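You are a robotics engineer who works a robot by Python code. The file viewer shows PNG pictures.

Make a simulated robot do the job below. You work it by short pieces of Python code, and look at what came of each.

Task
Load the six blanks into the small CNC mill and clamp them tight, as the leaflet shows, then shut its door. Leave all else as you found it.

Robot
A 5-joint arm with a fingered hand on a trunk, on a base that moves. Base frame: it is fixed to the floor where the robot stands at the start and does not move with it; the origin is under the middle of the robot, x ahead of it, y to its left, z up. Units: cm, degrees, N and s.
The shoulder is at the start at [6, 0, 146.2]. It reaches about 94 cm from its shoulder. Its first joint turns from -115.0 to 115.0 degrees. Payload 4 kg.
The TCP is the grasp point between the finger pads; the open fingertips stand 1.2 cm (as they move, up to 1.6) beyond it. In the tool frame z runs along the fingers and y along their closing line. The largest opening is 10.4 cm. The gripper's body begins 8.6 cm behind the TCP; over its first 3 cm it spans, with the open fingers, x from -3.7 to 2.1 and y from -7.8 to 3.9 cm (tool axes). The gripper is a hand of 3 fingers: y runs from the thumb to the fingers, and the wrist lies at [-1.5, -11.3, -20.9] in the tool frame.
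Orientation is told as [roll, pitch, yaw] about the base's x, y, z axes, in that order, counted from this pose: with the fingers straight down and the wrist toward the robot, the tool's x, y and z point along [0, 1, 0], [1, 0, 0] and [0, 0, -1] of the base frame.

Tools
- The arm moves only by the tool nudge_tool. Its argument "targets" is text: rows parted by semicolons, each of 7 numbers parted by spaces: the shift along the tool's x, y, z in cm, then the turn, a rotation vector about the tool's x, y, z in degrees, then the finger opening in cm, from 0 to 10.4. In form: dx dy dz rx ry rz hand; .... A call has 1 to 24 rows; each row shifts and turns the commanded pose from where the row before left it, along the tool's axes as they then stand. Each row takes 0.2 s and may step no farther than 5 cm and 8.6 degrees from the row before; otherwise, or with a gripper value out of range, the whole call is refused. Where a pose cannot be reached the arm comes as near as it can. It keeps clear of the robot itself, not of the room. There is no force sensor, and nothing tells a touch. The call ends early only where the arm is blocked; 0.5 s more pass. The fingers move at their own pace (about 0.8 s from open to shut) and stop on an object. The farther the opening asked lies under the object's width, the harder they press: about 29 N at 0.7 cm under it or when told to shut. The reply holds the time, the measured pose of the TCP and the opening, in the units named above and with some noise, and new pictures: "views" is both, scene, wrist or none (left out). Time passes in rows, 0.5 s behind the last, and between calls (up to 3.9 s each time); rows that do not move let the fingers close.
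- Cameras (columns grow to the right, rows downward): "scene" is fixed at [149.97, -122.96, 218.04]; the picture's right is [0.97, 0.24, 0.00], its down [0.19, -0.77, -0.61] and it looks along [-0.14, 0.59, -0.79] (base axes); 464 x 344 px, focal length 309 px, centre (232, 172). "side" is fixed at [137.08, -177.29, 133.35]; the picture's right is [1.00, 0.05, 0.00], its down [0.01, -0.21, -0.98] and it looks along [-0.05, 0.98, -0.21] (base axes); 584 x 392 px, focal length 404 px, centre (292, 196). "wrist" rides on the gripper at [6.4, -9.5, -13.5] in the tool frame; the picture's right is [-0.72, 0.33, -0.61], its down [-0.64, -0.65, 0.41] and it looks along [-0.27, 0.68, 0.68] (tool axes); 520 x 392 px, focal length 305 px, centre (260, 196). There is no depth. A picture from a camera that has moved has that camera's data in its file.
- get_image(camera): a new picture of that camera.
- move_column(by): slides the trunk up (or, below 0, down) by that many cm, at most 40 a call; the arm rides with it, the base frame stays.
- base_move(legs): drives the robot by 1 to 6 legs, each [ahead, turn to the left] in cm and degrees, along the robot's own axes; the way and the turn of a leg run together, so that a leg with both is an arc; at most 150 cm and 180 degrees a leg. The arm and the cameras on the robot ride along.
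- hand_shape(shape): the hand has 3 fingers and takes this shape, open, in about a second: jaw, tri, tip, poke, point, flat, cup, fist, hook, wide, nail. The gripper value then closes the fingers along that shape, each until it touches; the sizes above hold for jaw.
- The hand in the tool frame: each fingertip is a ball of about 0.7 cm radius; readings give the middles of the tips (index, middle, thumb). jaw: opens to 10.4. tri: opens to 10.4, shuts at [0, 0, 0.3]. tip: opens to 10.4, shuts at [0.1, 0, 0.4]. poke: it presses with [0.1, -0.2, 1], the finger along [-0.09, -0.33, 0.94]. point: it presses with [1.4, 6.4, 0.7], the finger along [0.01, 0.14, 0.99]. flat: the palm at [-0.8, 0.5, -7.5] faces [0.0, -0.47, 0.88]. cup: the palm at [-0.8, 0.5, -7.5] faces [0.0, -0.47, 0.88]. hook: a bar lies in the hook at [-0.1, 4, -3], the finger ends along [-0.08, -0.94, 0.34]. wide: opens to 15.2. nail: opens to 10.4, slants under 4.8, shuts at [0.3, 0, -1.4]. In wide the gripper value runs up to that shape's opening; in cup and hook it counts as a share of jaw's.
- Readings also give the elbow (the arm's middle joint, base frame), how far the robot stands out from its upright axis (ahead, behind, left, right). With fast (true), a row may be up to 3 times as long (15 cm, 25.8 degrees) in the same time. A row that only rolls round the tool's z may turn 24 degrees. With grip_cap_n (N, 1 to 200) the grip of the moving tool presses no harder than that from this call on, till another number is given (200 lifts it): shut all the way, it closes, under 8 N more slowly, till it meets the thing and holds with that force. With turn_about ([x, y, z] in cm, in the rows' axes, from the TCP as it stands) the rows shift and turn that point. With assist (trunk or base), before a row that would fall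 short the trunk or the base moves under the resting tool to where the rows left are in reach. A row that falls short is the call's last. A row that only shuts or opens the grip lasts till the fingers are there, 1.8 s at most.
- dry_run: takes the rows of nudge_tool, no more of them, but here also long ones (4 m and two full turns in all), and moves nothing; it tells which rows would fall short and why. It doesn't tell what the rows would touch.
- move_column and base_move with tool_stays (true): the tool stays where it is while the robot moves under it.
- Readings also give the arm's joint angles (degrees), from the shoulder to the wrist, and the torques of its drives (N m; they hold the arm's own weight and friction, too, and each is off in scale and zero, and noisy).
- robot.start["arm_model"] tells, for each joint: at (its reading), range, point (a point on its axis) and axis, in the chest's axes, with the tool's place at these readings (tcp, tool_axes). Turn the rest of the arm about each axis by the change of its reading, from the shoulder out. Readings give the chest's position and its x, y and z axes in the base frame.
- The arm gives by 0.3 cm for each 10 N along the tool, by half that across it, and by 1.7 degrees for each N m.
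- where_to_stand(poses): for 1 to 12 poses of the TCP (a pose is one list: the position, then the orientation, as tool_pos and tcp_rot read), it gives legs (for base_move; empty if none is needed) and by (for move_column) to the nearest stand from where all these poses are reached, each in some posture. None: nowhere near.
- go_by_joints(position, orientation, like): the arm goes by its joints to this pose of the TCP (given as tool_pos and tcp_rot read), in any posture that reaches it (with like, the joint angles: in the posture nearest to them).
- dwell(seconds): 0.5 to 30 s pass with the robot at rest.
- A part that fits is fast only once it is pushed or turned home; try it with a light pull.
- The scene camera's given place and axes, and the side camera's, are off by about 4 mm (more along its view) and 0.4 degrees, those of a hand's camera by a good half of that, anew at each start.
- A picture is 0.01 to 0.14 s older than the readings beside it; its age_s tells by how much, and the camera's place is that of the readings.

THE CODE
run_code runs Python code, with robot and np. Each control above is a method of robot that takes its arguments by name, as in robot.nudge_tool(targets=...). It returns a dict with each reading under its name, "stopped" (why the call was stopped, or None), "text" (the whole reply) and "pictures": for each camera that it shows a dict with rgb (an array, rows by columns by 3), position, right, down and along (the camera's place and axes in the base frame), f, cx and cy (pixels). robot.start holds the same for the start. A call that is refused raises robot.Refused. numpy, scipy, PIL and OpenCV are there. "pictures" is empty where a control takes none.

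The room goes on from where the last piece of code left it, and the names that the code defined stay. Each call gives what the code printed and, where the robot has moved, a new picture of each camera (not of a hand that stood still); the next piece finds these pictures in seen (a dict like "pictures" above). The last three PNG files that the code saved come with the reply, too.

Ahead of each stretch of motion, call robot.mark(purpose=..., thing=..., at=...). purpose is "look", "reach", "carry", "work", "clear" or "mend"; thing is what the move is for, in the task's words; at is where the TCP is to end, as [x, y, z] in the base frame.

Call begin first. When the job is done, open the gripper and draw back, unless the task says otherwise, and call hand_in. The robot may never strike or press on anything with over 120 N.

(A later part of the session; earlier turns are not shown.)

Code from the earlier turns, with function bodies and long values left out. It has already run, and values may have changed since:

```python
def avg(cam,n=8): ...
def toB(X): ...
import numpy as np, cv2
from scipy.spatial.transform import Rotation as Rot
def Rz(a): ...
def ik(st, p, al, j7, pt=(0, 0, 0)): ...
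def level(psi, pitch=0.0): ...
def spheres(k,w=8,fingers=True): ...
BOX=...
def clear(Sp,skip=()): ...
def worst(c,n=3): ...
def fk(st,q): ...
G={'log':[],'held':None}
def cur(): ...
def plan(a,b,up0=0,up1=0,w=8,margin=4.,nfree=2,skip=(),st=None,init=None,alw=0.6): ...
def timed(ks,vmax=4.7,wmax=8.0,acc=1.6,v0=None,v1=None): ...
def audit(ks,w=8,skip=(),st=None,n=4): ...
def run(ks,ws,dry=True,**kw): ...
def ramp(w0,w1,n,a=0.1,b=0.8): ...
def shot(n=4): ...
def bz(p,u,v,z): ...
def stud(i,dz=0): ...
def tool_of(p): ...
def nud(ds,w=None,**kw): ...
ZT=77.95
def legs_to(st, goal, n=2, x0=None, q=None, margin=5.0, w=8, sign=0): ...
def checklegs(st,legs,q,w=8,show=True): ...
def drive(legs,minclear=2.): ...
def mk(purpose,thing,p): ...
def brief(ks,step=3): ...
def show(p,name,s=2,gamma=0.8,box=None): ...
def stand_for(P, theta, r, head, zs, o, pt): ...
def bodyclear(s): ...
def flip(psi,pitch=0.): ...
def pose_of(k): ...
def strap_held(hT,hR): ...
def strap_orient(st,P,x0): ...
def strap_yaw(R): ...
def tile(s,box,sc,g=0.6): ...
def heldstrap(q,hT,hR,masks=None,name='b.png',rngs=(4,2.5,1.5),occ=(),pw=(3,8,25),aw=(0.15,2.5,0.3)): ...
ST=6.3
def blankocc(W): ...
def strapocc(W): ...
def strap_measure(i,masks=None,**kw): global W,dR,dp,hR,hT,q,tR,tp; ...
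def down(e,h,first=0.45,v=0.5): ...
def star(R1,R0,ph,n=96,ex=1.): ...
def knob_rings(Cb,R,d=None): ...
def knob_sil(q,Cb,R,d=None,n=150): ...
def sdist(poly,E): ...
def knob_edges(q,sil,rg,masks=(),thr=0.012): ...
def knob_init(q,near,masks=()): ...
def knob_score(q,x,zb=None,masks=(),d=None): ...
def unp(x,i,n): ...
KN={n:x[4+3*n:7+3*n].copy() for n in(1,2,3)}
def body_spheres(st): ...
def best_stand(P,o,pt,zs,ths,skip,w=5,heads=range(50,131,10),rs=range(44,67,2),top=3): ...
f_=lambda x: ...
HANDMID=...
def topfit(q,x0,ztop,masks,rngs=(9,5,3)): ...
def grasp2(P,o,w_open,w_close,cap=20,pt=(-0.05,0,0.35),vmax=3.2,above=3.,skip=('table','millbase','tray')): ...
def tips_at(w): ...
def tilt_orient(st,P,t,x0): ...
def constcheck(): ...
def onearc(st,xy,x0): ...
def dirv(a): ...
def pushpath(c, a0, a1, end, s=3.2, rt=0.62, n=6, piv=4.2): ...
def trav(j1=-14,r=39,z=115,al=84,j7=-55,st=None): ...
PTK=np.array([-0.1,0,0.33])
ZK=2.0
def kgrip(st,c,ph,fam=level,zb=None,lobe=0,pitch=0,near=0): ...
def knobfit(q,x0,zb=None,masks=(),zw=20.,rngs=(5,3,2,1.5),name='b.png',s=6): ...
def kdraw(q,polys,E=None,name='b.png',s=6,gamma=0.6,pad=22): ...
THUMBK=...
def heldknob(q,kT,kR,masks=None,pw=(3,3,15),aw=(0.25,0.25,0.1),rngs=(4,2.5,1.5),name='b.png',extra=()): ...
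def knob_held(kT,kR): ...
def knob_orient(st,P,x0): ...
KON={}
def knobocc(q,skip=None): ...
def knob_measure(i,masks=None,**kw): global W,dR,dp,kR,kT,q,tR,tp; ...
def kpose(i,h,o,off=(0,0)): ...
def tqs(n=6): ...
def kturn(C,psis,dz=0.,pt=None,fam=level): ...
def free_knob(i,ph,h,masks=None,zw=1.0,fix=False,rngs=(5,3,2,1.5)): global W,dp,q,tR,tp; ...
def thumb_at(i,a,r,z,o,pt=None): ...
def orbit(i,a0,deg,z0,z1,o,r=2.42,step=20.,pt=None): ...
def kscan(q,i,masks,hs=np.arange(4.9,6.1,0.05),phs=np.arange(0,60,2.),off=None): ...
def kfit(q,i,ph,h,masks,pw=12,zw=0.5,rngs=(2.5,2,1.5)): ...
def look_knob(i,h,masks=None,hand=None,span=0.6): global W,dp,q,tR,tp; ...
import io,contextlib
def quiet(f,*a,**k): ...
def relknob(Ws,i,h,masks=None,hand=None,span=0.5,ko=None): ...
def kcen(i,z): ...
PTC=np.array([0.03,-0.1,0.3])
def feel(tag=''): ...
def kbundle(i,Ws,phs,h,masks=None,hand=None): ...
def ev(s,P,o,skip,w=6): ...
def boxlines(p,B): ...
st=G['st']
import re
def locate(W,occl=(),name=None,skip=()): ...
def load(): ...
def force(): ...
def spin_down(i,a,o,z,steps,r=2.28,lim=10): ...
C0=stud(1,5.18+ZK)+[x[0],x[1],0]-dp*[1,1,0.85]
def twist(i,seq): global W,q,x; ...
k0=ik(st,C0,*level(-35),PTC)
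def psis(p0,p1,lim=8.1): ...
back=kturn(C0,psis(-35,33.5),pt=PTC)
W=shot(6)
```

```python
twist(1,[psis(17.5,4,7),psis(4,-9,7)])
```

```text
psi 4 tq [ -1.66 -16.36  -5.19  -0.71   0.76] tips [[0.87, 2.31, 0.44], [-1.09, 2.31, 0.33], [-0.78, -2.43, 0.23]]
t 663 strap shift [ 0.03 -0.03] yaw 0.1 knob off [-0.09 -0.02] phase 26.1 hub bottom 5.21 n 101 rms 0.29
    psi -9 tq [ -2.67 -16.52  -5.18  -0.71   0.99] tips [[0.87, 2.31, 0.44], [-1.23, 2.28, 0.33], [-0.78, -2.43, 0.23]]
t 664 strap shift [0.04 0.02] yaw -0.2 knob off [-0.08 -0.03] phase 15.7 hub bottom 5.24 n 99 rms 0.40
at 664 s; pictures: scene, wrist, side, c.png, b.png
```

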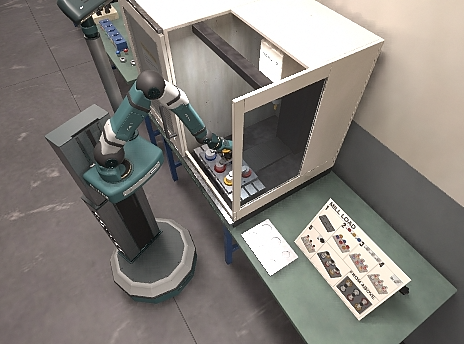

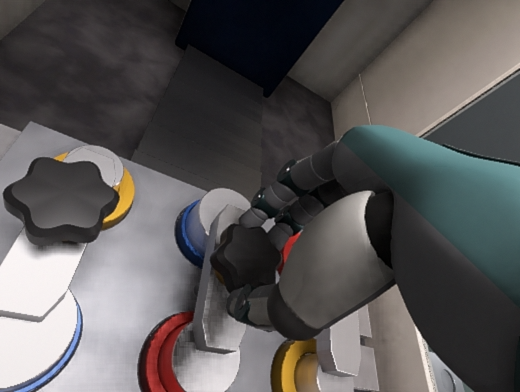

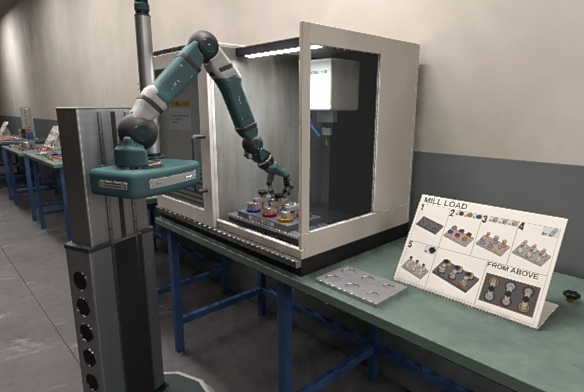

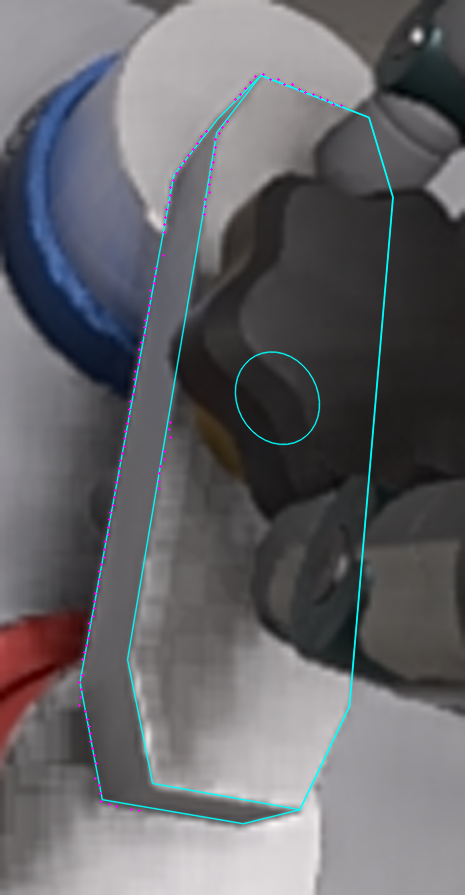

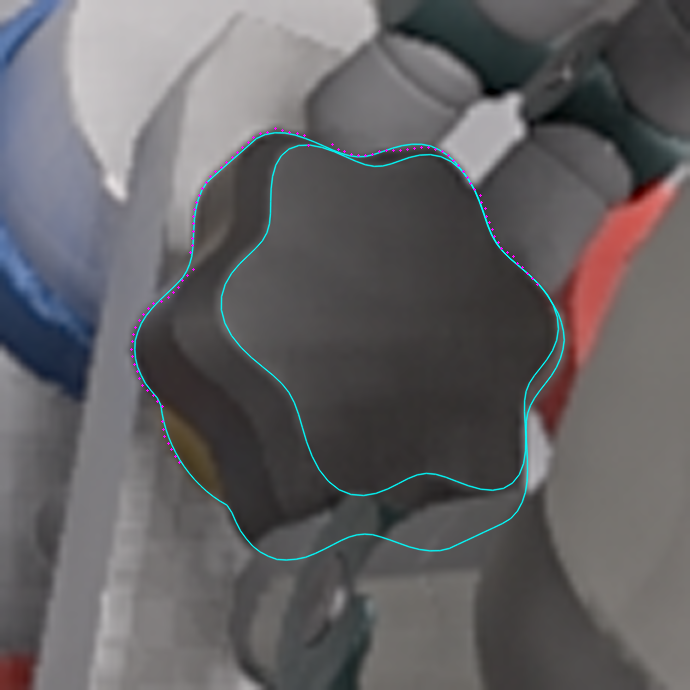

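```python
twist(1,[psis(-9,-22,7)])
```

```text
psi -22 tq [  5.53 -15.17  -2.11  -0.07   0.35] tips [[0.46, 2.3, 0.43], [-1.33, 2.43, 0.25], [1.1, -1.96, 0.12]]
t 665 strap shift [0.02 0.06] yaw -0.8 knob off [-0.06 -0.03] phase 7.7 hub bottom 5.22 n 78 rms 0.28
thumb slipped
at 665 s; pictures: scene, wrist, side, c.png, b.png
```

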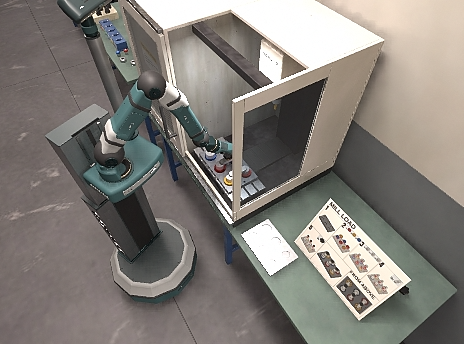

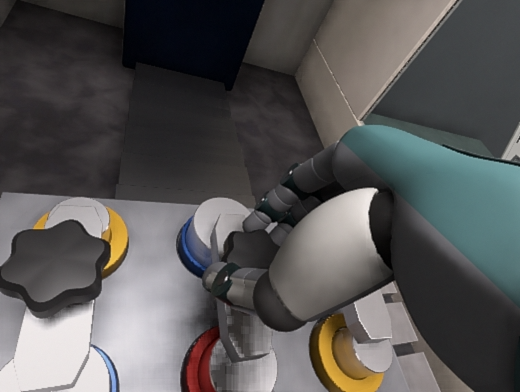

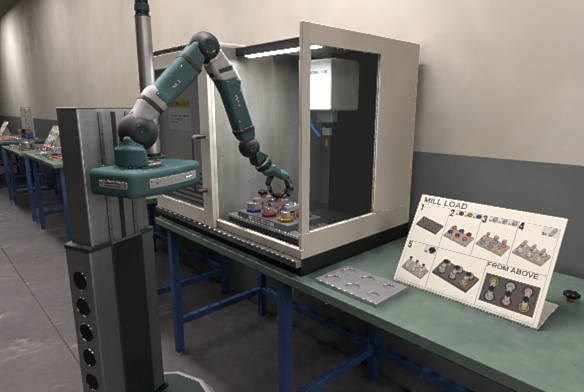

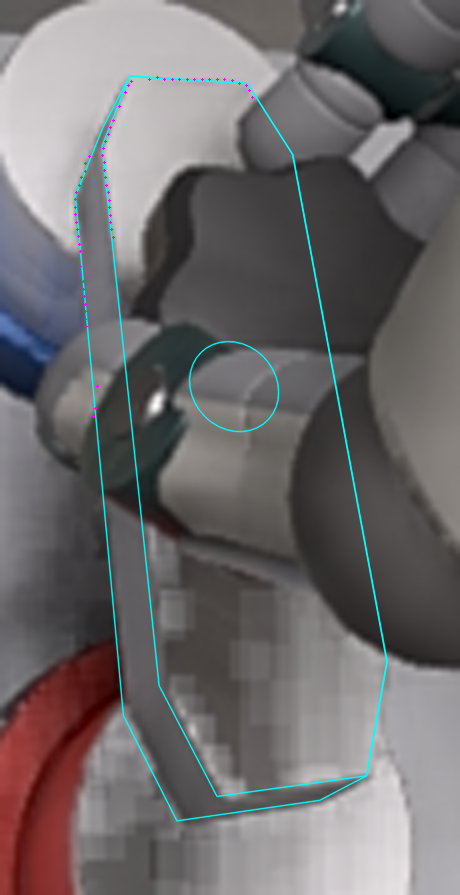

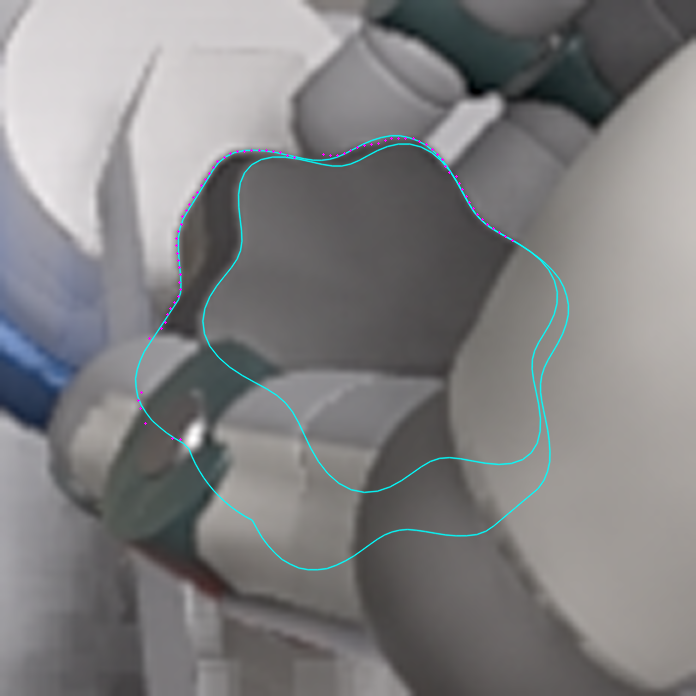

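```python
KON[1]=(5.22,7.7); res=[]
for th in range(20,66,5):
  for r_ in (52,56,60,63):
    for psi in (-30,-20,-10,0,10):
      P=np.array([*KN[2][:2],ZT+ZK]); o=level(psi)
      s=stand_for(P,th,r_,90,126,o,PTK); k=ik(s,P,*o,PTK)
      if k['D']>67.5 or not k['ok']: continue
      c=worst(clear(spheres(k,6),('table','foot','k2')),1)[0]
      for h in (th+2,th+15,th+40):
        s=stand_for(P,th,r_,h,126,o,PTK); b_=bodyclear(s)
        res.append((round(min(c[1],b_[1]-1.5),1),th,psi,round((th+psi-KN[2][2]+30)%60-30),s.round(1).tolist(),round(k['D']),c,b_[:2]))
for th in range(20,66,5):
    rr=sorted([r_ for r_ in res if r_[1]==th],key=lambda t:-t[0])
    for r_ in rr[:2]+[r_ for r_ in rr if abs(r_[3])<=6][:1]: print(r_)
```

```text
(1.4, 20, -30, -19, [92.3, -28.6, 60.0, 126.0], 66, ('leaf', 1.4, 34), ('leg2', 4.1))
(0.6, 20, -20, -9, [91.1, -26.9, 60.0, 126.0], 65, ('leaf', 1.4, 34), ('leg2', 2.1))
(-0.6, 20, -10, 1, [90.1, -26.0, 60.0, 126.0], 65, ('leaf', 1.1, 34), ('leg2', 0.9))
(1.4, 25, -30, -14, [96.7, -24.4, 40.0, 126.0], 66, ('leaf', 1.4, 34), ('leg2', 3.0))
(1.4, 25, -30, -14, [98.7, -26.0, 65.0, 126.0], 66, ('leaf', 1.4, 34), ('leg2', 5.6))
(1.2, 25, -20, -4, [97.4, -24.5, 65.0, 126.0], 65, ('leaf', 1.2, 34), ('leg2', 3.6))
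(1.8, 30, -30, -9, [102.9, -19.5, 70.0, 126.0], 62, ('leaf', 1.8, 34), ('leg2', 3.6))
(1.8, 30, -30, -9, [101.8, -20.5, 32.0, 126.0], 66, ('leaf', 1.8, 34), ('leg2', 3.7))
(1.3, 30, -20, 1, [101.2, -20.1, 45.0, 126.0], 65, ('leaf', 1.3, 34), ('leg2', 2.8))
(2.4, 35, -30, -4, [108.4, -16.0, 75.0, 126.0], 62, ('leaf', 2.4, 34), ('leg2', 6.3))
(2.4, 35, -30, -4, [107.5, -17.1, 37.0, 126.0], 66, ('leaf', 2.4, 34), ('leg2', 5.9))
(2.4, 35, -30, -4, [108.4, -16.0, 75.0, 126.0], 62, ('leaf', 2.4, 34), ('leg2', 6.3))
(3.2, 40, -30, 1, [111.1, -9.1, 80.0, 126.0], 59, ('leaf', 3.2, 34), ('leg2', 6.1))
(3.2, 40, -30, 1, [110.3, -10.2, 42.0, 126.0], 62, ('leaf', 3.2, 34), ('leg2', 5.7))
(3.2, 40, -30, 1, [111.1, -9.1, 80.0, 126.0], 59, ('leaf', 3.2, 34), ('leg2', 6.1))
(4.1, 45, -30, 6, [112.2, -3.4, 47.0, 126.0], 59, ('leaf', 4.1, 34), ('leg2', 5.8))
(4.1, 45, -30, 6, [113.3, -4.2, 60.0, 126.0], 59, ('leaf', 4.1, 34), ('leg2', 7.0))
(4.1, 45, -30, 6, [112.2, -3.4, 47.0, 126.0], 59, ('leaf', 4.1, 34), ('leg2', 5.8))
(5.0, 50, -30, 11, [116.3, 0.8, 52.0, 126.0], 59, ('leaf', 5.0, 34), ('leg2', 9.7))
(5.0, 50, -30, 11, [117.5, 0.1, 65.0, 126.0], 59, ('leaf', 5.0, 34), ('leg2', 10.8))
(5.9, 55, -30, 16, [120.1, 5.3, 57.0, 126.0], 59, ('leaf', 5.9, 34), ('leg2', 13.4))
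(5.9, 55, -30, 16, [121.3, 4.7, 70.0, 126.0], 59, ('leaf', 5.9, 34), ('leg2', 14.6))
(5.7, 55, 10, -4, [115.4, 5.1, 57.0, 126.0], 58, ('leg2', 5.7, 55), ('leg2', 8.7))
(6.4, 60, -30, 21, [123.4, 10.2, 62.0, 126.0], 59, ('leg2', 6.4, 55), ('leg2', 16.8))
(6.4, 60, -30, 21, [124.7, 9.7, 75.0, 126.0], 59, ('leg2', 6.4, 55), ('leg2', 18.0))
(5.6, 60, 10, 1, [118.8, 9.5, 62.0, 126.0], 58, ('leg2', 5.6, 55), ('leg2', 12.2))
(6.3, 65, -30, 26, [126.3, 15.3, 67.0, 126.0], 59, ('leg2', 6.3, 55), ('leg2', 19.6))
(6.3, 65, -30, 26, [127.6, 14.9, 80.0, 126.0], 59, ('leg2', 6.3, 55), ('leg2', 20.9))
(5.7, 65, 0, -4, [122.1, 15.0, 67.0, 126.0], 58, ('leg2', 5.7, 55), ('leg2', 15.4))
at 665 s; pictures: none, as the robot has not moved
```

```python
P=np.array([*KN[2][:2],ZT+ZK])
for th,psi in [(42,24),(46,20),(50,16),(54,12)]:
    for r_ in (54,58):
        s=stand_for(P,th,r_,75,126,level(psi),PTK); k=ik(s,P,*level(psi),PTK)
        print(th,psi,s.round(1),round(k['D']),k['q'].round(),worst(clear(spheres(k,6),('table','foot','k2','leg2')),2),bodyclear(s)[:2])
b=trav(-14,41,113,56,0)
p0,al,j7=cur(); a2=(p0+[0,0,4.0],al,j7)
path=plan(a2,b,up0=3,up1=0,w=6,margin=5,nfree=1); ks=[ik(st,p0,al,j7)]+[ik(st,p0+[0,0,z_],al,j7) for z_ in (0.7,2.1,4.0)]+timed(path,v0=2.5); m=audit(ks[3:],6)
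goal=stand_for(P,50,56,75,126,level(16),PTK)
for n in (2,3):
    legs=legs_to(st,goal,n=n,q=ks[-1]['q'],margin=8,sign=1); checklegs(st,legs,ks[-1]['q'])
```

```text
42 24 [109.   -9.8  75.  126. ] 60 [-57.  77.  75. -13. -31.] [('leaf', 4.7, 29), ('fin1', 5.2, 21)] ('leg2', 4.3)
42 24 [111.7 -12.8  75.  126. ] 63 [-57.  82.  62.  -5. -31.] [('leaf', 4.7, 29), ('fin1', 5.2, 21)] ('leg2', 7.8)
46 20 [112.2  -6.   75.  126. ] 60 [-61.  77.  75. -11. -25.] [('leaf', 5.2, 31), ('fin1', 5.7, 44)] ('leg2', 6.4)
46 20 [115.1  -8.8  75.  126. ] 63 [-61.  82.  62.  -4. -25.] [('leaf', 5.2, 31), ('fin1', 5.7, 44)] ('leg2', 9.7)
50 16 [115.3  -2.   75.  126. ] 60 [-65.  76.  75. -10. -20.] [('leaf', 5.6, 31), ('fin1', 6.2, 44)] ('leg2', 8.7)
50 16 [118.3  -4.6  75.  126. ] 63 [-65.  81.  63.  -3. -20.] [('leaf', 5.6, 31), ('fin1', 6.2, 44)] ('leg2', 12.2)
54 12 [118.1   2.   75.  126. ] 59 [-69.  76.  76. -10. -15.] [('leaf', 6.0, 31), ('fin1', 6.7, 44)] ('leg2', 11.4)
54 12 [121.3  -0.3  75.  126. ] 63 [-69.  81.  63.  -2. -15.] [('leaf', 6.0, 31), ('fin1', 6.7, 44)] ('leg2', 14.7)
rows 13 ok True lim 5.0 Dmax 37.3 self 12.9 [('kn2', (2.5, 0, 45)), ('rwall', (5.1, 7, 50)), ('stud2', (5.2, 0, 45)), ('s2', (5.5, 0, 45))]
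legs [[54.7, -52.4], [127.9, 106.4]] end [116.81  -3.32  74.92 126.01] shoulder [118.37   2.48 126.01] body (7.7, 'leg1', [-16.0, -35.0, -1.0, 126.0]) arm (9.6, 'rwall', 40, [-38.0, -39.0, 21.0, 126.0])
legs [[36.0, -33.9], [85.9, 26.2], [50.5, 61.8]] end [116.81  -3.32  74.97 126.01] shoulder [118.37   2.48 126.01] body (7.6, 'leg1', [-15.0, -35.0, -2.0, 126.0]) arm (9.6, 'rwall', 40, [-38.0, -39.0, 21.0, 126.0])
at 665 s; pictures: none, as the robot has not moved
```

```python
for th,psi,h in [(36,28,50),(40,25,50),(40,25,60),(44,22,60)]:
    s=stand_for(P,th,57.5,h,126,level(psi),PTK); k=ik(s,P,*level(psi),PTK)
    print(th,psi,s.round(1),round(k['D']),k['q'].round(),worst(clear(spheres(k,6),('table','foot','k2','leg2')),2),bodyclear(s)[:2])
    legs=legs_to(st,s,n=3,q=ks[-1]['q'],margin=8,sign=1); checklegs(st,legs,ks[-1]['q'])
    k0=fk(s,ks[-1]['q']); kh=ik(s,P+[0,0,4],*level(psi),PTK)
    p2=plan((k0['p'],k0['al'],k0['j7']),(kh['p'],*level(psi)),up0=0,up1=6,w=6,margin=5,nfree=1,st=s,skip=('table','k2','leg2')); k2=timed(p2); audit(k2,6,st=s,skip=('table','k2','leg2'))
```

```text
36 28 [103.4 -16.6  50.  126. ] 63 [-76.  82.  63.  -8. -36.] [('leaf', 3.5, 29), ('fin1', 4.5, 21)] ('leg2', 2.6)
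legs [[43.3, -46.6], [63.8, 46.3], [47.0, 29.9]] end [103.64 -16.78  50.44 126.01] shoulder [107.47 -12.15 126.01] body (2.3, 'leg2', [101.0, -20.0, 48.0, 126.0]) arm (9.6, 'rwall', 40, [-38.0, -39.0, 21.0, 126.0])
rows 19 ok True lim 9.9 Dmax 61.6 self 7.6 [('leaf', (2.7, 18, 28)), ('fin1', (5.0, 18, 44)), ('foot', (7.4, 18, 55)), ('wall', (16.3, 11, 50))]
40 25 [107.2 -13.   50.  126. ] 63 [-80.  82.  63.  -7. -32.] [('leaf', 4.4, 29), ('fin1', 5.0, 21)] ('leg2', 3.8)
legs [[-23.6, -21.4], [22.1, -22.9], [162.1, 73.5]] end [107.2  -13.02  50.12 126.01] shoulder [111.05  -8.42 126.01] body (2.7, 'leg2', [98.0, -23.0, 44.0, 126.0]) arm (9.6, 'rwall', 40, [-38.0, -39.0, 21.0, 126.0])
rows 19 ok True lim 9.9 Dmax 61.4 self 6.4 [('leaf', (3.5, 18, 28)), ('fin1', (5.4, 18, 44)), ('foot', (7.4, 18, 55)), ('wall', (14.1, 10, 50))]
40 25 [108.1 -13.6  60.  126. ] 63 [-70.  82.  63.  -7. -32.] [('leaf', 4.4, 29), ('fin1', 5.0, 21)] ('leg2', 4.9)
legs [[53.6, -53.7], [58.9, 56.8], [53.2, 36.3]] end [108.29 -13.73  60.36 126.01] shoulder [111.26  -8.52 126.01] body (4.9, 'leg2', [106.0, -18.0, 57.0, 126.0]) arm (9.6, 'rwall', 40, [-38.0, -39.0, 21.0, 126.0])
rows 18 ok True lim 9.9 Dmax 61.4 self 9.4 [('leaf', (3.5, 17, 28)), ('fin1', (5.4, 17, 44)), ('foot', (7.4, 17, 55)), ('wall', (15.4, 10, 50))]
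44 22 [111.6  -9.8  60.  126. ] 63 [-74.  81.  64.  -5. -28.] [('leaf', 5.0, 31), ('fin1', 5.5, 21)] ('leg2', 6.6)
legs [[52.5, -49.5], [116.1, 93.1], [0.9, -4.5]] end [111.68  -9.85  60.01 126.01] shoulder [114.68  -4.65 126.01] body (6.2, 'leg2', [107.0, -19.0, 57.0, 126.0]) arm (9.6, 'rwall', 40, [-38.0, -39.0, 21.0, 126.0])
rows 18 ok True lim 9.9 Dmax 61.3 self 8.2 [('leaf', (4.1, 17, 31)), ('fin1', (5.8, 17, 44)), ('foot', (7.5, 17, 55)), ('wall', (12.9, 9, 50))]
at 665 s; pictures: none, as the robot has not moved
```

```python
goal=stand_for(P,46,57,70,126,level(20),PTK); print(goal)
legs=legs_to(st,goal,n=3,q=ks[-1]['q'],margin=8,sign=1,x0=[36,-34,85,26,50,57]); checklegs(st,legs,ks[-1]['q'])
mk('clear','star knob',b[0]); run(ks,[5.8]*3+list(ramp(5.8,6.2,len(ks)-3,0.3,0.6)))
mk('reach','star knob',P)
drive(legs[:2])
legs=onearc(G['st'],goal[:2],legs[2]); checklegs(G['st'],legs,G['q'])
```

```text
[113.91  -7.91  70.   126.  ]
legs [[36.4, -36.0], [78.3, 25.3], [53.2, 59.9]] end [113.97  -7.95  70.1  126.01] shoulder [116.01  -2.3  126.01] body (7.7, 'leg2', [107.0, -21.0, 53.0, 126.0]) arm (9.6, 'rwall', 40, [-38.0, -39.0, 21.0, 126.0])
t 668.8 stopped None tcp [  0.98 -13.64 112.92] meas-cmd [-0.01  0.01 -0.08] rot err [-0.25  0.2   0.01] w 6.11 q [-11.9   3.2 138.    5.1   0.1] al 56.3 th -57.2 tq [  0.96 -10.03  -6.54  -0.78  -0.04] st [-38.24 -39.25  20.9  126.01]
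legs [[36.4, -36.0], [78.3, 25.3]] end [ 75.15 -40.69  10.23 126.01] shoulder [ 81.06 -39.62 126.01] body (7.8, 'leg1', [-16.0, -35.0, -2.0, 126.0]) arm (9.7, 'rwall', 40, [-38.0, -39.0, 21.0, 126.0])
t 675.3 stopped None tcp [119.81 -24.58 112.77] meas-cmd [0. 0. 0.] rot err [0. 0. 0.] w 6.11 q [-11.9   3.1 138.1   4.9   0. ] al 56.1 th -68.7 tq [ 0.34 -9.8  -6.64 -0.72  0.1 ] st [ 76.47 -41.97   9.4  126.04]
legs [[53.5, 65.8]] end [113.9   -7.92  75.2  126.04] shoulder [115.43  -2.11 126.04] body (8.3, 'leg2', [112.0, -14.0, 67.0, 126.0]) arm (23.1, 'wall', 40, [114.0, -8.0, 75.0, 126.0])
at 675 s; pictures: scene, wrist, side
```

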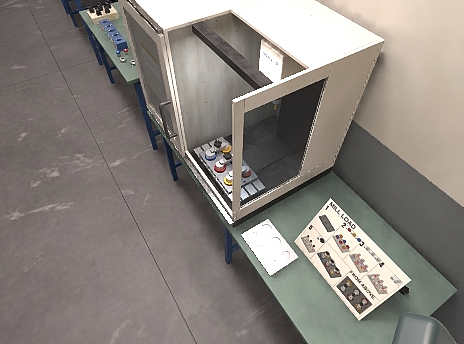

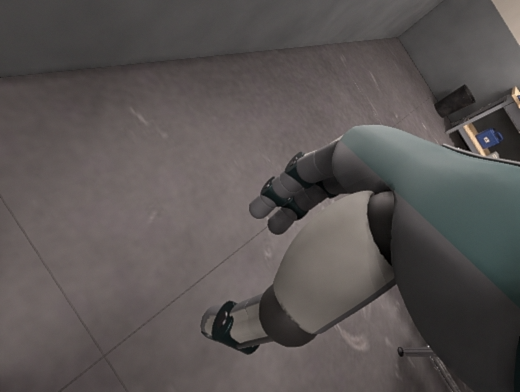

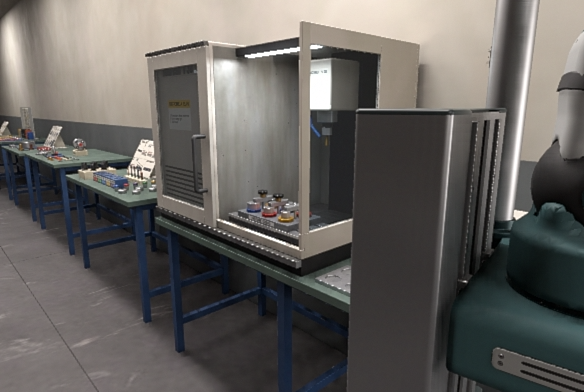

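```python
W=shot(3); print(bz(W,402,352,0), bz(W,440,372,0)); show(W,'a.png',4,0.7,box=(340,280,520,392))
```

```text
[ 265.73 -163.03    0.  ] [ 289.88 -202.12    0.  ]
at 675 s; pictures: a.png
```

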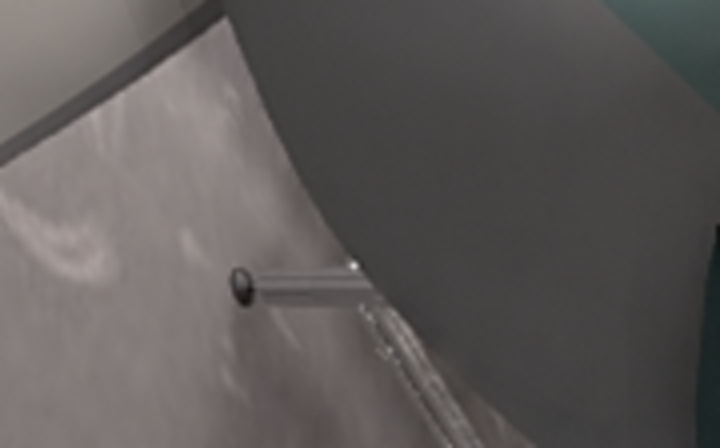

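```python
drive(legs); st=G['st']
psi,kg=kgrip(st,KN[2],KN[2][2]-3,near=20); og=level(psi); print(psi,kg['az']-90,kg['D'],kg['q'])
kh=ik(st,[*KN[2][:2],ZT+ZK+4.5],*og,PTK)
path=plan(cur(),(kh['p'],*og),up0=0,up1=6,w=6.2,margin=5,nfree=1,skip=('table','k2','leg2')); ks=timed(path); m=audit(ks,6.2,skip=('table','k2','leg2')); brief(ks,2)
```

```text
legs [[53.5, 65.8]] end [113.9   -7.92  75.2  126.04] shoulder [115.43  -2.11 126.04] body (8.3, 'leg2', [112.0, -14.0, 67.0, 126.0]) arm (23.8, 'wall', 40, [114.0, -8.0, 75.0, 126.0])
t 679.1 stopped None tcp [116.6   39.41 112.98] meas-cmd [0. 0. 0.] rot err [0. 0. 0.] w 6.11 q [-11.8   3.2 138.1   4.9   0. ] al 56.2 th -2.8 tq [ 0.65 -9.83 -6.57 -0.7  -0.01] st [114.65  -7.14  75.4  125.99]
19.78014397130508 46.66232689256532 61.88607220479955 [-61.26  79.53  67.39  -6.68 -25.07]
rows 16 ok True lim 9.6 Dmax 60.2 self 12.0 [('leaf', (4.4, 15, 31)), ('fin1', (6.1, 15, 43)), ('foot', (7.9, 15, 55)), ('wall', (13.7, 7, 50))]
[[116, 40, 112, 56, -13], [110, 44, 108, 55, -21], [103, 47, 104, 54, -29], [95, 49, 100, 53, -37], [86, 50, 96, 52, -45], [78, 49, 93, 51, -52], [70, 47, 89, 51, -58], [67, 46, 86, 50, -61]]
at 679 s; pictures: scene, wrist, side
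```

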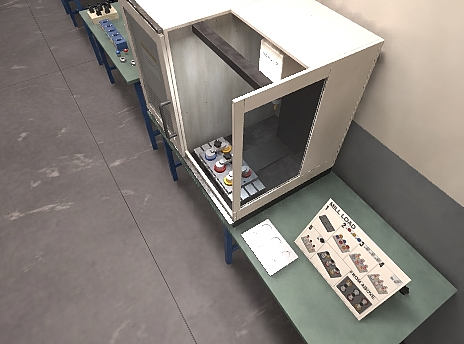

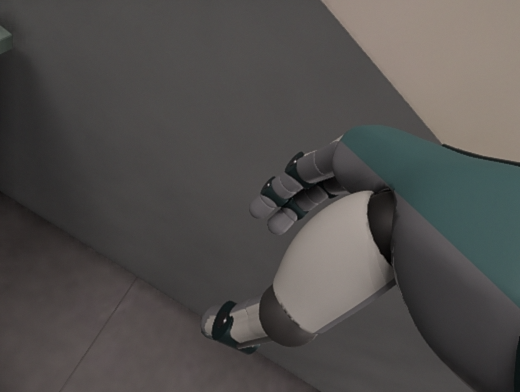

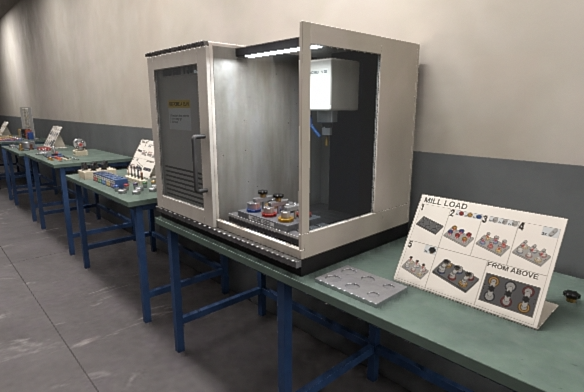

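```python
SIDE_FREE=avg('side',10); SCENE_FREE=avg('scene',10)
run(ks,6.2)
W=shot(8); x=knobfit(W,KN[2],masks=[HANDMID],zw=8,rngs=(12,8,5,3,2,1.5)); print(G['r']['fingertips'])
```

```text
t 682.6 stopped None tcp [66.31 46.09 84.42] meas-cmd [-0.02  0.24 -0.32] rot err [-0.07  0.14 -0.34] w 6.11 q [-61.   73.3  72.3  -5.5 -24.9] al 50.1 th 46.4 tq [  0.25 -22.78  -5.85  -0.82   0.06] st [114.64  -7.14  75.4  125.99]
knob [66.4  45.95 69.88 78.01] n 165 in 163 rms 0.21
[[0.57, 3.78, 0.41], [-1.07, 3.9, 0.41], [0.0, -3.85, 0.31]]
at 683 s; pictures: scene, wrist, side, b.png
```

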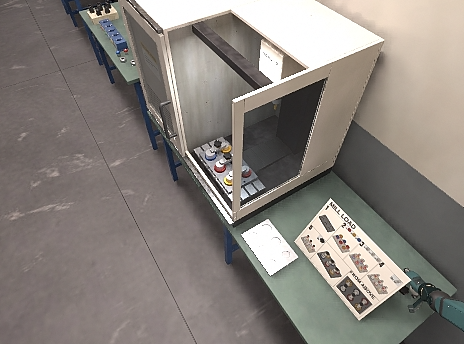

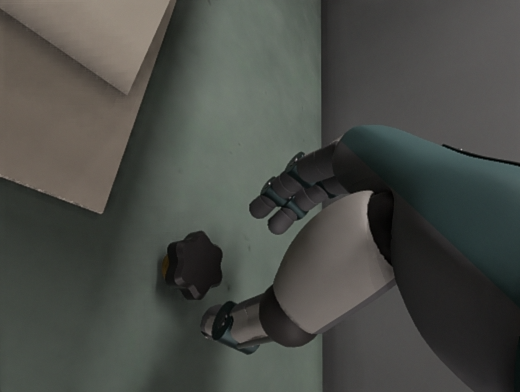

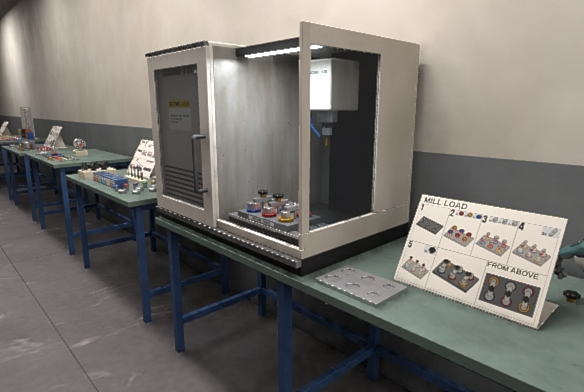

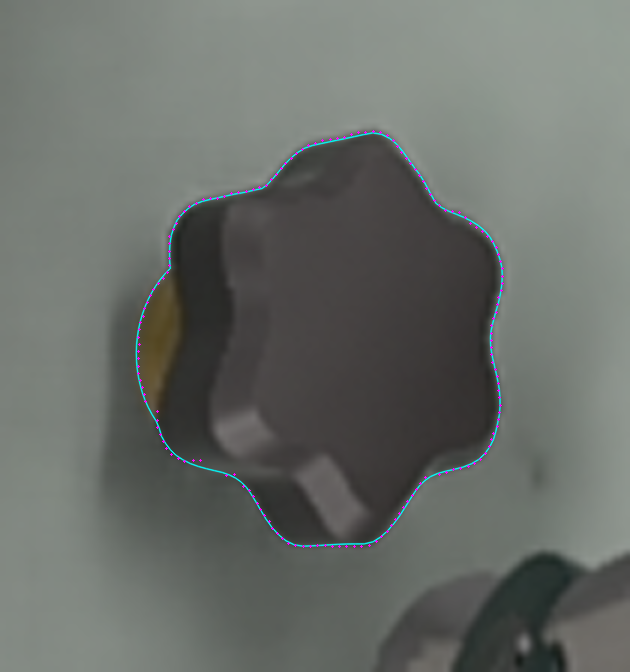

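```python
tp,tR=tool_of(W); dp=tp-G['cp']; print(dp); xk=x.copy()
psi,kg=kgrip(st,x,x[2]-3,near=20); og=level(psi)
P=np.array([x[0]-dp[0],x[1]-dp[1],x[3]-0.12+ZK-dp[2]*0.7])
grasp2(P,og,6.2,2.6,cap=16,pt=PTK,above=2,skip=('table','k2','foot','leg2')); print(G['r']['fingertips'])
W=shot(8); x=knobfit(W,xk[:3],zb=xk[3],masks=[THUMBK],zw=8,name='a.png'); tp,tR=tool_of(W)
kT=tR.T@(np.array([x[0],x[1],x[3]])-tp); kR=tR.T@Rz(x[2]); print(kT,kT+kR[:,2]*ZK)
G['held']=knob_held(kT,kR); del BOX['k2']
mk('carry','star knob',stud(2,ST+2.3))
nud([(0,0,0.5),(0,0,1.2),(0,0,1.8),(0,0,1.2)])
W=shot(8); kT,kR=heldknob(W,kT,kR,aw=(0.1,0.1,0.1)); print(G['r']['fingertips'])
```

```text
[-0.16  0.2  -0.31]
rows 4 ok True lim 50.6 Dmax 61.5 self 12.0 [('leaf', (4.6, 0, 31)), ('fin1', (5.6, 3, 44)), ('wall', (19.5, 0, 45)), ('fin2', (29.5, 0, 40))]
t 685.0 stopped None tcp [66.24 45.91 80.17] meas-cmd [-0.25  0.33 -0.22] rot err [-0.12 -0.16 -0.11] w 3.33 q [-61.2  79.4  67.8  -6.9 -25.6] al 50.3 th 46.6 tq [  0.67 -22.64  -5.99  -0.87  -0.02] st [114.64  -7.13  75.4  125.99]
[[0.62, 2.32, 0.38], [-1.1, 2.32, 0.46], [-0.02, -2.6, 0.27]]
knob [66.63 45.92 71.26 78.  ] n 104 in 101 rms 0.30
[ 0.38 -0.19  2.15] [-0.17 -0.19  0.23]
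t 686.1 stopped None tcp [66.39 45.72 84.91] meas-cmd [-0.1   0.14 -0.18] rot err [ 0.01 -0.11 -0.11] w 3.25 q [-61.2  72.2  73.8  -5.8 -25.6] al 50.2 th 46.6 tq [  0.47 -22.99  -6.82  -0.77   0.05] st [114.64  -7.13  75.4  125.99]
held knob head [-0.15 -0.21  0.24] change [ 0.02 -0.01  0.01  0.64 -0.74 -0.3 ] up [-0.02 -0.01  1.  ] phase 11.4 n 105 rms 0.23
[[0.65, 2.19, 0.4], [-1.1, 2.32, 0.46], [-0.02, -2.6, 0.27]]
at 686 s; pictures: scene, wrist, side, a.png, b.png
```

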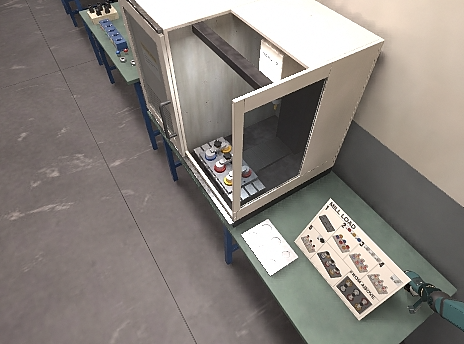

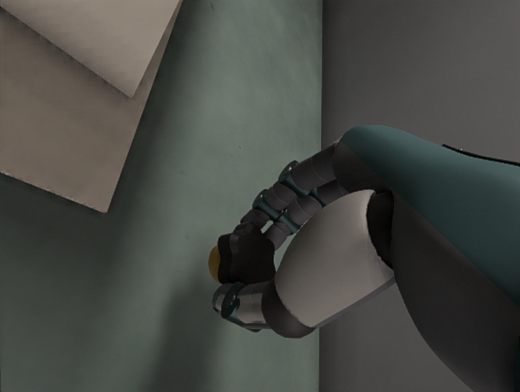

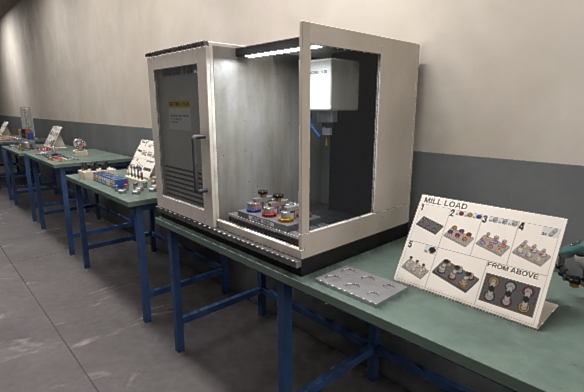

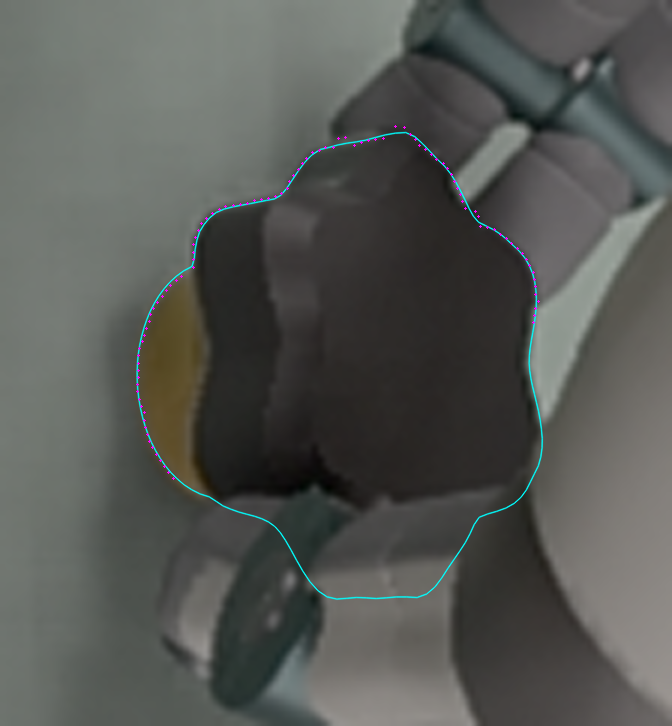

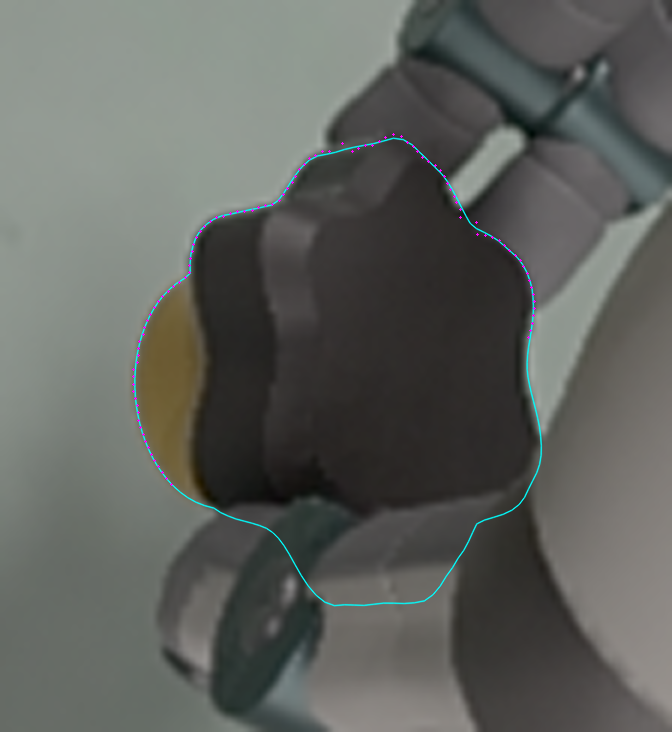

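```python
G['held']=knob_held(kT,kR)
show(SIDE_FREE,'a.png',5,0.8,box=(135,25,335,285)); show(SCENE_FREE,'b.png',5,0.8,box=(110,0,290,235))
```

```text
at 686 s; pictures: a.png, b.png
```

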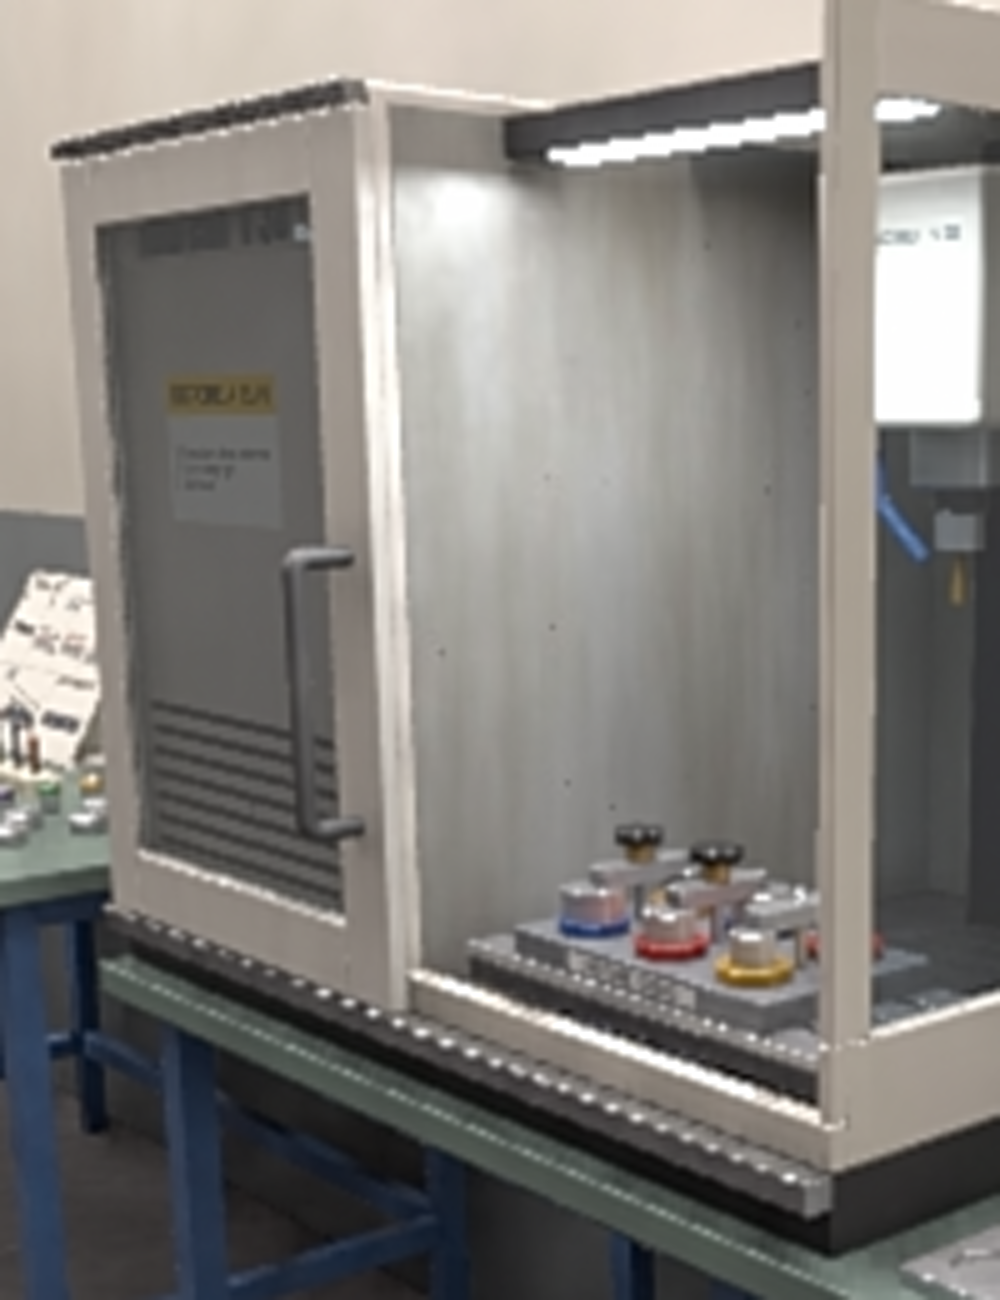

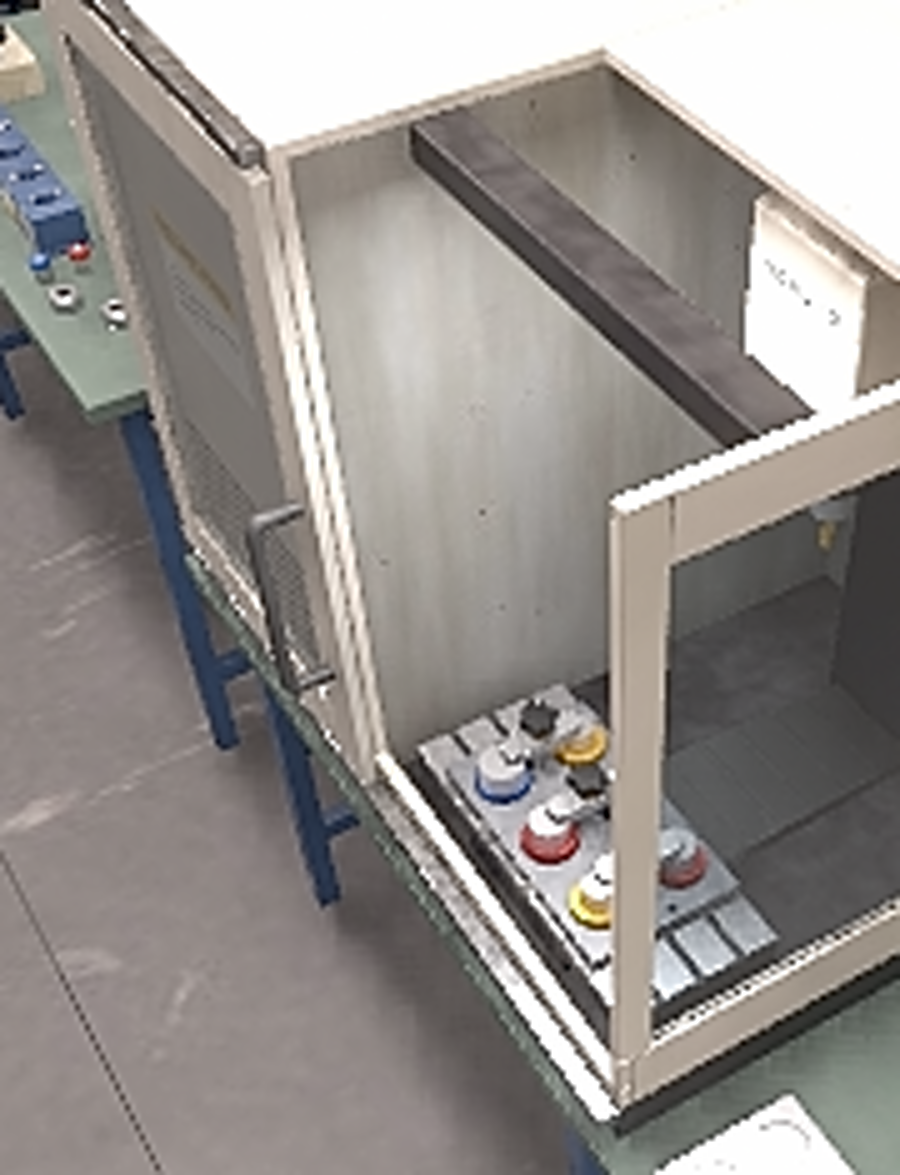

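```python
def tri2(obs):
    A=np.zeros((3,3)); b=np.zeros(3); L=[]
    for p,(u,v) in obs:
        d=np.array(p['along'])+np.array(p['right'])*(u-p['cx'])/p['f']+np.array(p['down'])*(v-p['cy'])/p['f']; d/=np.linalg.norm(d); M=np.eye(3)-np.outer(d,d); A+=M; b+=M@p['position']; L.append((M,np.array(p['position'])))
    X=np.linalg.solve(A,b); return toB(X).round(1),round(max(np.linalg.norm(M@(X-o_)) for M,o_ in L),2)
sd=lambda a,b:(135+a/5,25+b/5); sc=lambda a,b:(110+a/5,b/5)
for n,s1,s2 in [('top corner',(293,562),(254,526)),('bottom corner',(305,826),(290,684)),('top mount',(350,557),(301,511)),('bottom mount',(360,825),(331,674)),('door R bottom front',(388,1008),(360,786)),('door R top front',(352,108),(250,182)),('door L top',(62,168),(42,10)),('rail end top front',(808,1185),(606,1117)),('post front top',(840,0),(620,512))]:
    print(n,tri2([(SIDE_FREE,sd(*s1)),(SCENE_FREE,sc(*s2))]))
print('door left bottom', [toB(np.array(SIDE_FREE['position']))], bz(SIDE_FREE,*sd(112,905),84.5))
```

```text
top corner (array([-52.4,  -7.2, 122.1]), np.float64(0.37))
bottom corner (array([-52.3,  -7.4, 101.1]), np.float64(0.33))
top mount (array([-51.7,  -2.6, 122.3]), np.float64(0.43))
bottom mount (array([-51.7,  -2.9, 100.7]), np.float64(0.46))
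door R bottom front (array([-48.3,  -3.2,  86. ]), np.float64(0.54))
door R top front (array([-49.2,  -2.2, 155.8]), np.float64(0.45))
door L top (array([-90.2,  -5.6, 154.3]), np.float64(0.47))
rail end top front (array([ 0.3, -1.8, 84.2]), np.float64(0.09))
post front top (array([ -0.2,   0.3, 157. ]), np.float64(0.63))
door left bottom [array([ 89.47, -87.78, 133.35])] [-102.53   -0.86   84.5 ]
at 686 s; pictures: none, as the robot has not moved
```

```python
HB=np.array([-52.2,-7.3,111.5]); PTB=np.array([-0.2,0,-0.3])
def selfc(k,s):
    buf=io.StringIO()
    with contextlib.redirect_stdout(buf): audit([k],4,st=s)
    return float(re.search(r'self ([-\d.]+)',buf.getvalue()).group(1))
for s in [(-31,-57.5,35,126),(-28,-58,38,126),(-24,-58,42,126)]:
    s=np.array(s,float); k=ik(s,stud(2,7.2),*level(0),PTK); print(s,'stud: th',round(k['az']-90,1),'D',round(k['D'],1),k['q'].round())
    for psi in (52,48):
        o=level(psi); print('  psi',psi,np.round(o))
        for du in (0,24,49):
            k=ik(s,HB+[du,0,0],*o,PTB); z=k['R'][:,2]
            print('     ',du,k['ok'],k['q'].round(),'D',round(k['D']),'toolz yaw',round(np.degrees(np.arctan2(-z[0],z[1]))),'pitch',round(np.degrees(np.arcsin(-z[2]))),'self',selfc(k,s))
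b=trav(-25,41,110,54,-22)
path=plan(cur(),b,up0=5,up1=0,w=4,margin=5,nfree=1,skip=('leg2',)); ks=timed(path); m=audit(ks,4,skip=('table','leg2'))
goal=np.array([-28,-58,38,126.]); legs=legs_to(st,goal,n=3,q=ks[-1]['q'],margin=9,sign=-1,x0=[-52,-62,-70,-5,-40,30]); checklegs(st,legs,ks[-1]['q'])
legs2=legs_to(st,goal,n=2,q=ks[-1]['q'],margin=9,sign=-1,x0=[-60,-80,-100,40]); checklegs(st,legs2,ks[-1]['q'])
```

```text
[-31.  -57.5  35.  126. ] stud: th -9.7 D 57.0 [-45.  53.  83.   7.  -0.]
  psi 52 [ 12. -81.]
      0 True [-87.  33. 138. -68. -81.] D 32 toolz yaw -6 pitch 15 self 4.2
      24 False [-61.  30. 149. -77. -81.] D 26 toolz yaw -32 pitch 15 self -0.7
      49 True [-32.  32. 140. -70. -81.] D 31 toolz yaw -61 pitch 15 self 9.4
  psi 48 [ 26. -69.]
      0 True [-87.  24. 135. -43. -69.] D 34 toolz yaw -10 pitch 33 self 4.3
      24 True [-61.  18. 147. -49. -69.] D 27 toolz yaw -36 pitch 33 self 4.5
      49 True [-32.  22. 137. -44. -69.] D 32 toolz yaw -65 pitch 33 self 13.3
[-28. -58.  38. 126.] stud: th -7.3 D 56.9 [-45.  53.  83.   7.  -0.]
  psi 52 [ 12. -81.]
      0 True [-87.  34. 135. -66. -81.] D 34 toolz yaw -3 pitch 15 self 4.4
      24 False [-62.  30. 149. -76. -81.] D 26 toolz yaw -28 pitch 15 self -0.3
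      49 True [-32.  31. 142. -71. -81.] D 30 toolz yaw -58 pitch 15 self 8.6
  psi 48 [ 26. -69.]
      0 True [-86.  25. 132. -41. -69.] D 35 toolz yaw -8 pitch 33 self 4.5
      24 True [-61.  18. 146. -48. -69.] D 27 toolz yaw -33 pitch 33 self 5.0
      49 True [-32.  22. 139. -45. -69.] D 31 toolz yaw -62 pitch 33 self 12.6
[-24. -58.  42. 126.] stud: th -4.2 D 56.3 [-44.  52.  85.   6.  -0.]
  psi 52 [ 12. -81.]
      0 True [-86.  35. 131. -64. -81.] D 35 toolz yaw 0 pitch 15 self 4.6
      24 False [-62.  30. 148. -76. -81.] D 26 toolz yaw -24 pitch 15 self -0.1
      49 True [-32.  31. 145. -73. -81.] D 28 toolz yaw -54 pitch 15 self 7.2
  psi 48 [ 26. -69.]
      0 True [-86.  27. 128. -39. -69.] D 37 toolz yaw -4 pitch 33 self 4.7
      24 True [-62.  18. 146. -48. -69.] D 28 toolz yaw -28 pitch 33 self 5.2
      49 True [-32.  20. 142. -46. -69.] D 30 toolz yaw -58 pitch 33 self 11.3
rows 14 ok True lim 6.9 Dmax 59.0 self 12.0 [('leaf', (4.8, 0, 27)), ('fin1', (7.0, 0, 42)), ('foot', (7.9, 0, 71)), ('wall', (17.2, 5, 50))]
legs [[-55.1, -63.8], [-62.7, -18.0], [-45.1, 44.3]] end [-28.   -58.    37.98 125.99] shoulder [-23.27 -54.31 125.99] body (8.7, 'leg2', [113.0, -12.0, 70.0, 126.0]) arm (10.2, 'rwall', 40, [-25.0, -56.0, 34.0, 126.0])
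legs [[-73.8, -90.3], [-90.2, 52.8]] end [-28.   -58.    37.96 125.99] shoulder [-23.27 -54.31 125.99] body (8.7, 'leg2', [113.0, -13.0, 68.0, 126.0]) arm (9.0, 'rwall', 40, [-22.0, -54.0, 34.0, 126.0])
at 686 s; pictures: none, as the robot has not moved
```

```python
goal=np.array([-29,-60.5,38,126.]); legs=legs_to(st,goal,n=3,q=ks[-1]['q'],margin=9,sign=-1,x0=[-55,-63,-62,-18,-45,44]); checklegs(st,legs,ks[-1]['q'])
run(ks,G['w'])
drive(legs[:2])
legs=onearc(G['st'],goal[:2],legs[2]); checklegs(G['st'],legs,G['q'])
W=shot(8); kT,kR=heldknob(W,kT,kR,aw=(0.1,0.1,0.1)); print(G['r']['fingertips'])
```

```text
legs [[-54.6, -62.7], [-63.0, -17.6], [-46.7, 42.9]] end [-29.   -60.5   37.98 125.99] shoulder [-24.27 -56.81 125.99] body (8.7, 'leg2', [113.0, -11.0, 70.0, 126.0]) arm (12.4, 'rwall', 40, [-24.0, -57.0, 33.0, 126.0])
Traceback (most recent call last):
  File "code300", line 2, in <module>
    run(ks,G['w'])
    ~~~^^^^^^^^^^^
  File "code9", line 99, in stand_of
    return np.array([b[0],b[1],h-HB,c[2]])
           ~~~~~~~~^^^^^^^^^^^^^^^^^^^^^^^
ValueError: setting an array element with a sequence. The requested array has an inhomogeneous shape after 1 dimensions. The detected shape was (4,) + inhomogeneous part.
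at 689 s; pictures: scene, wrist, side
```

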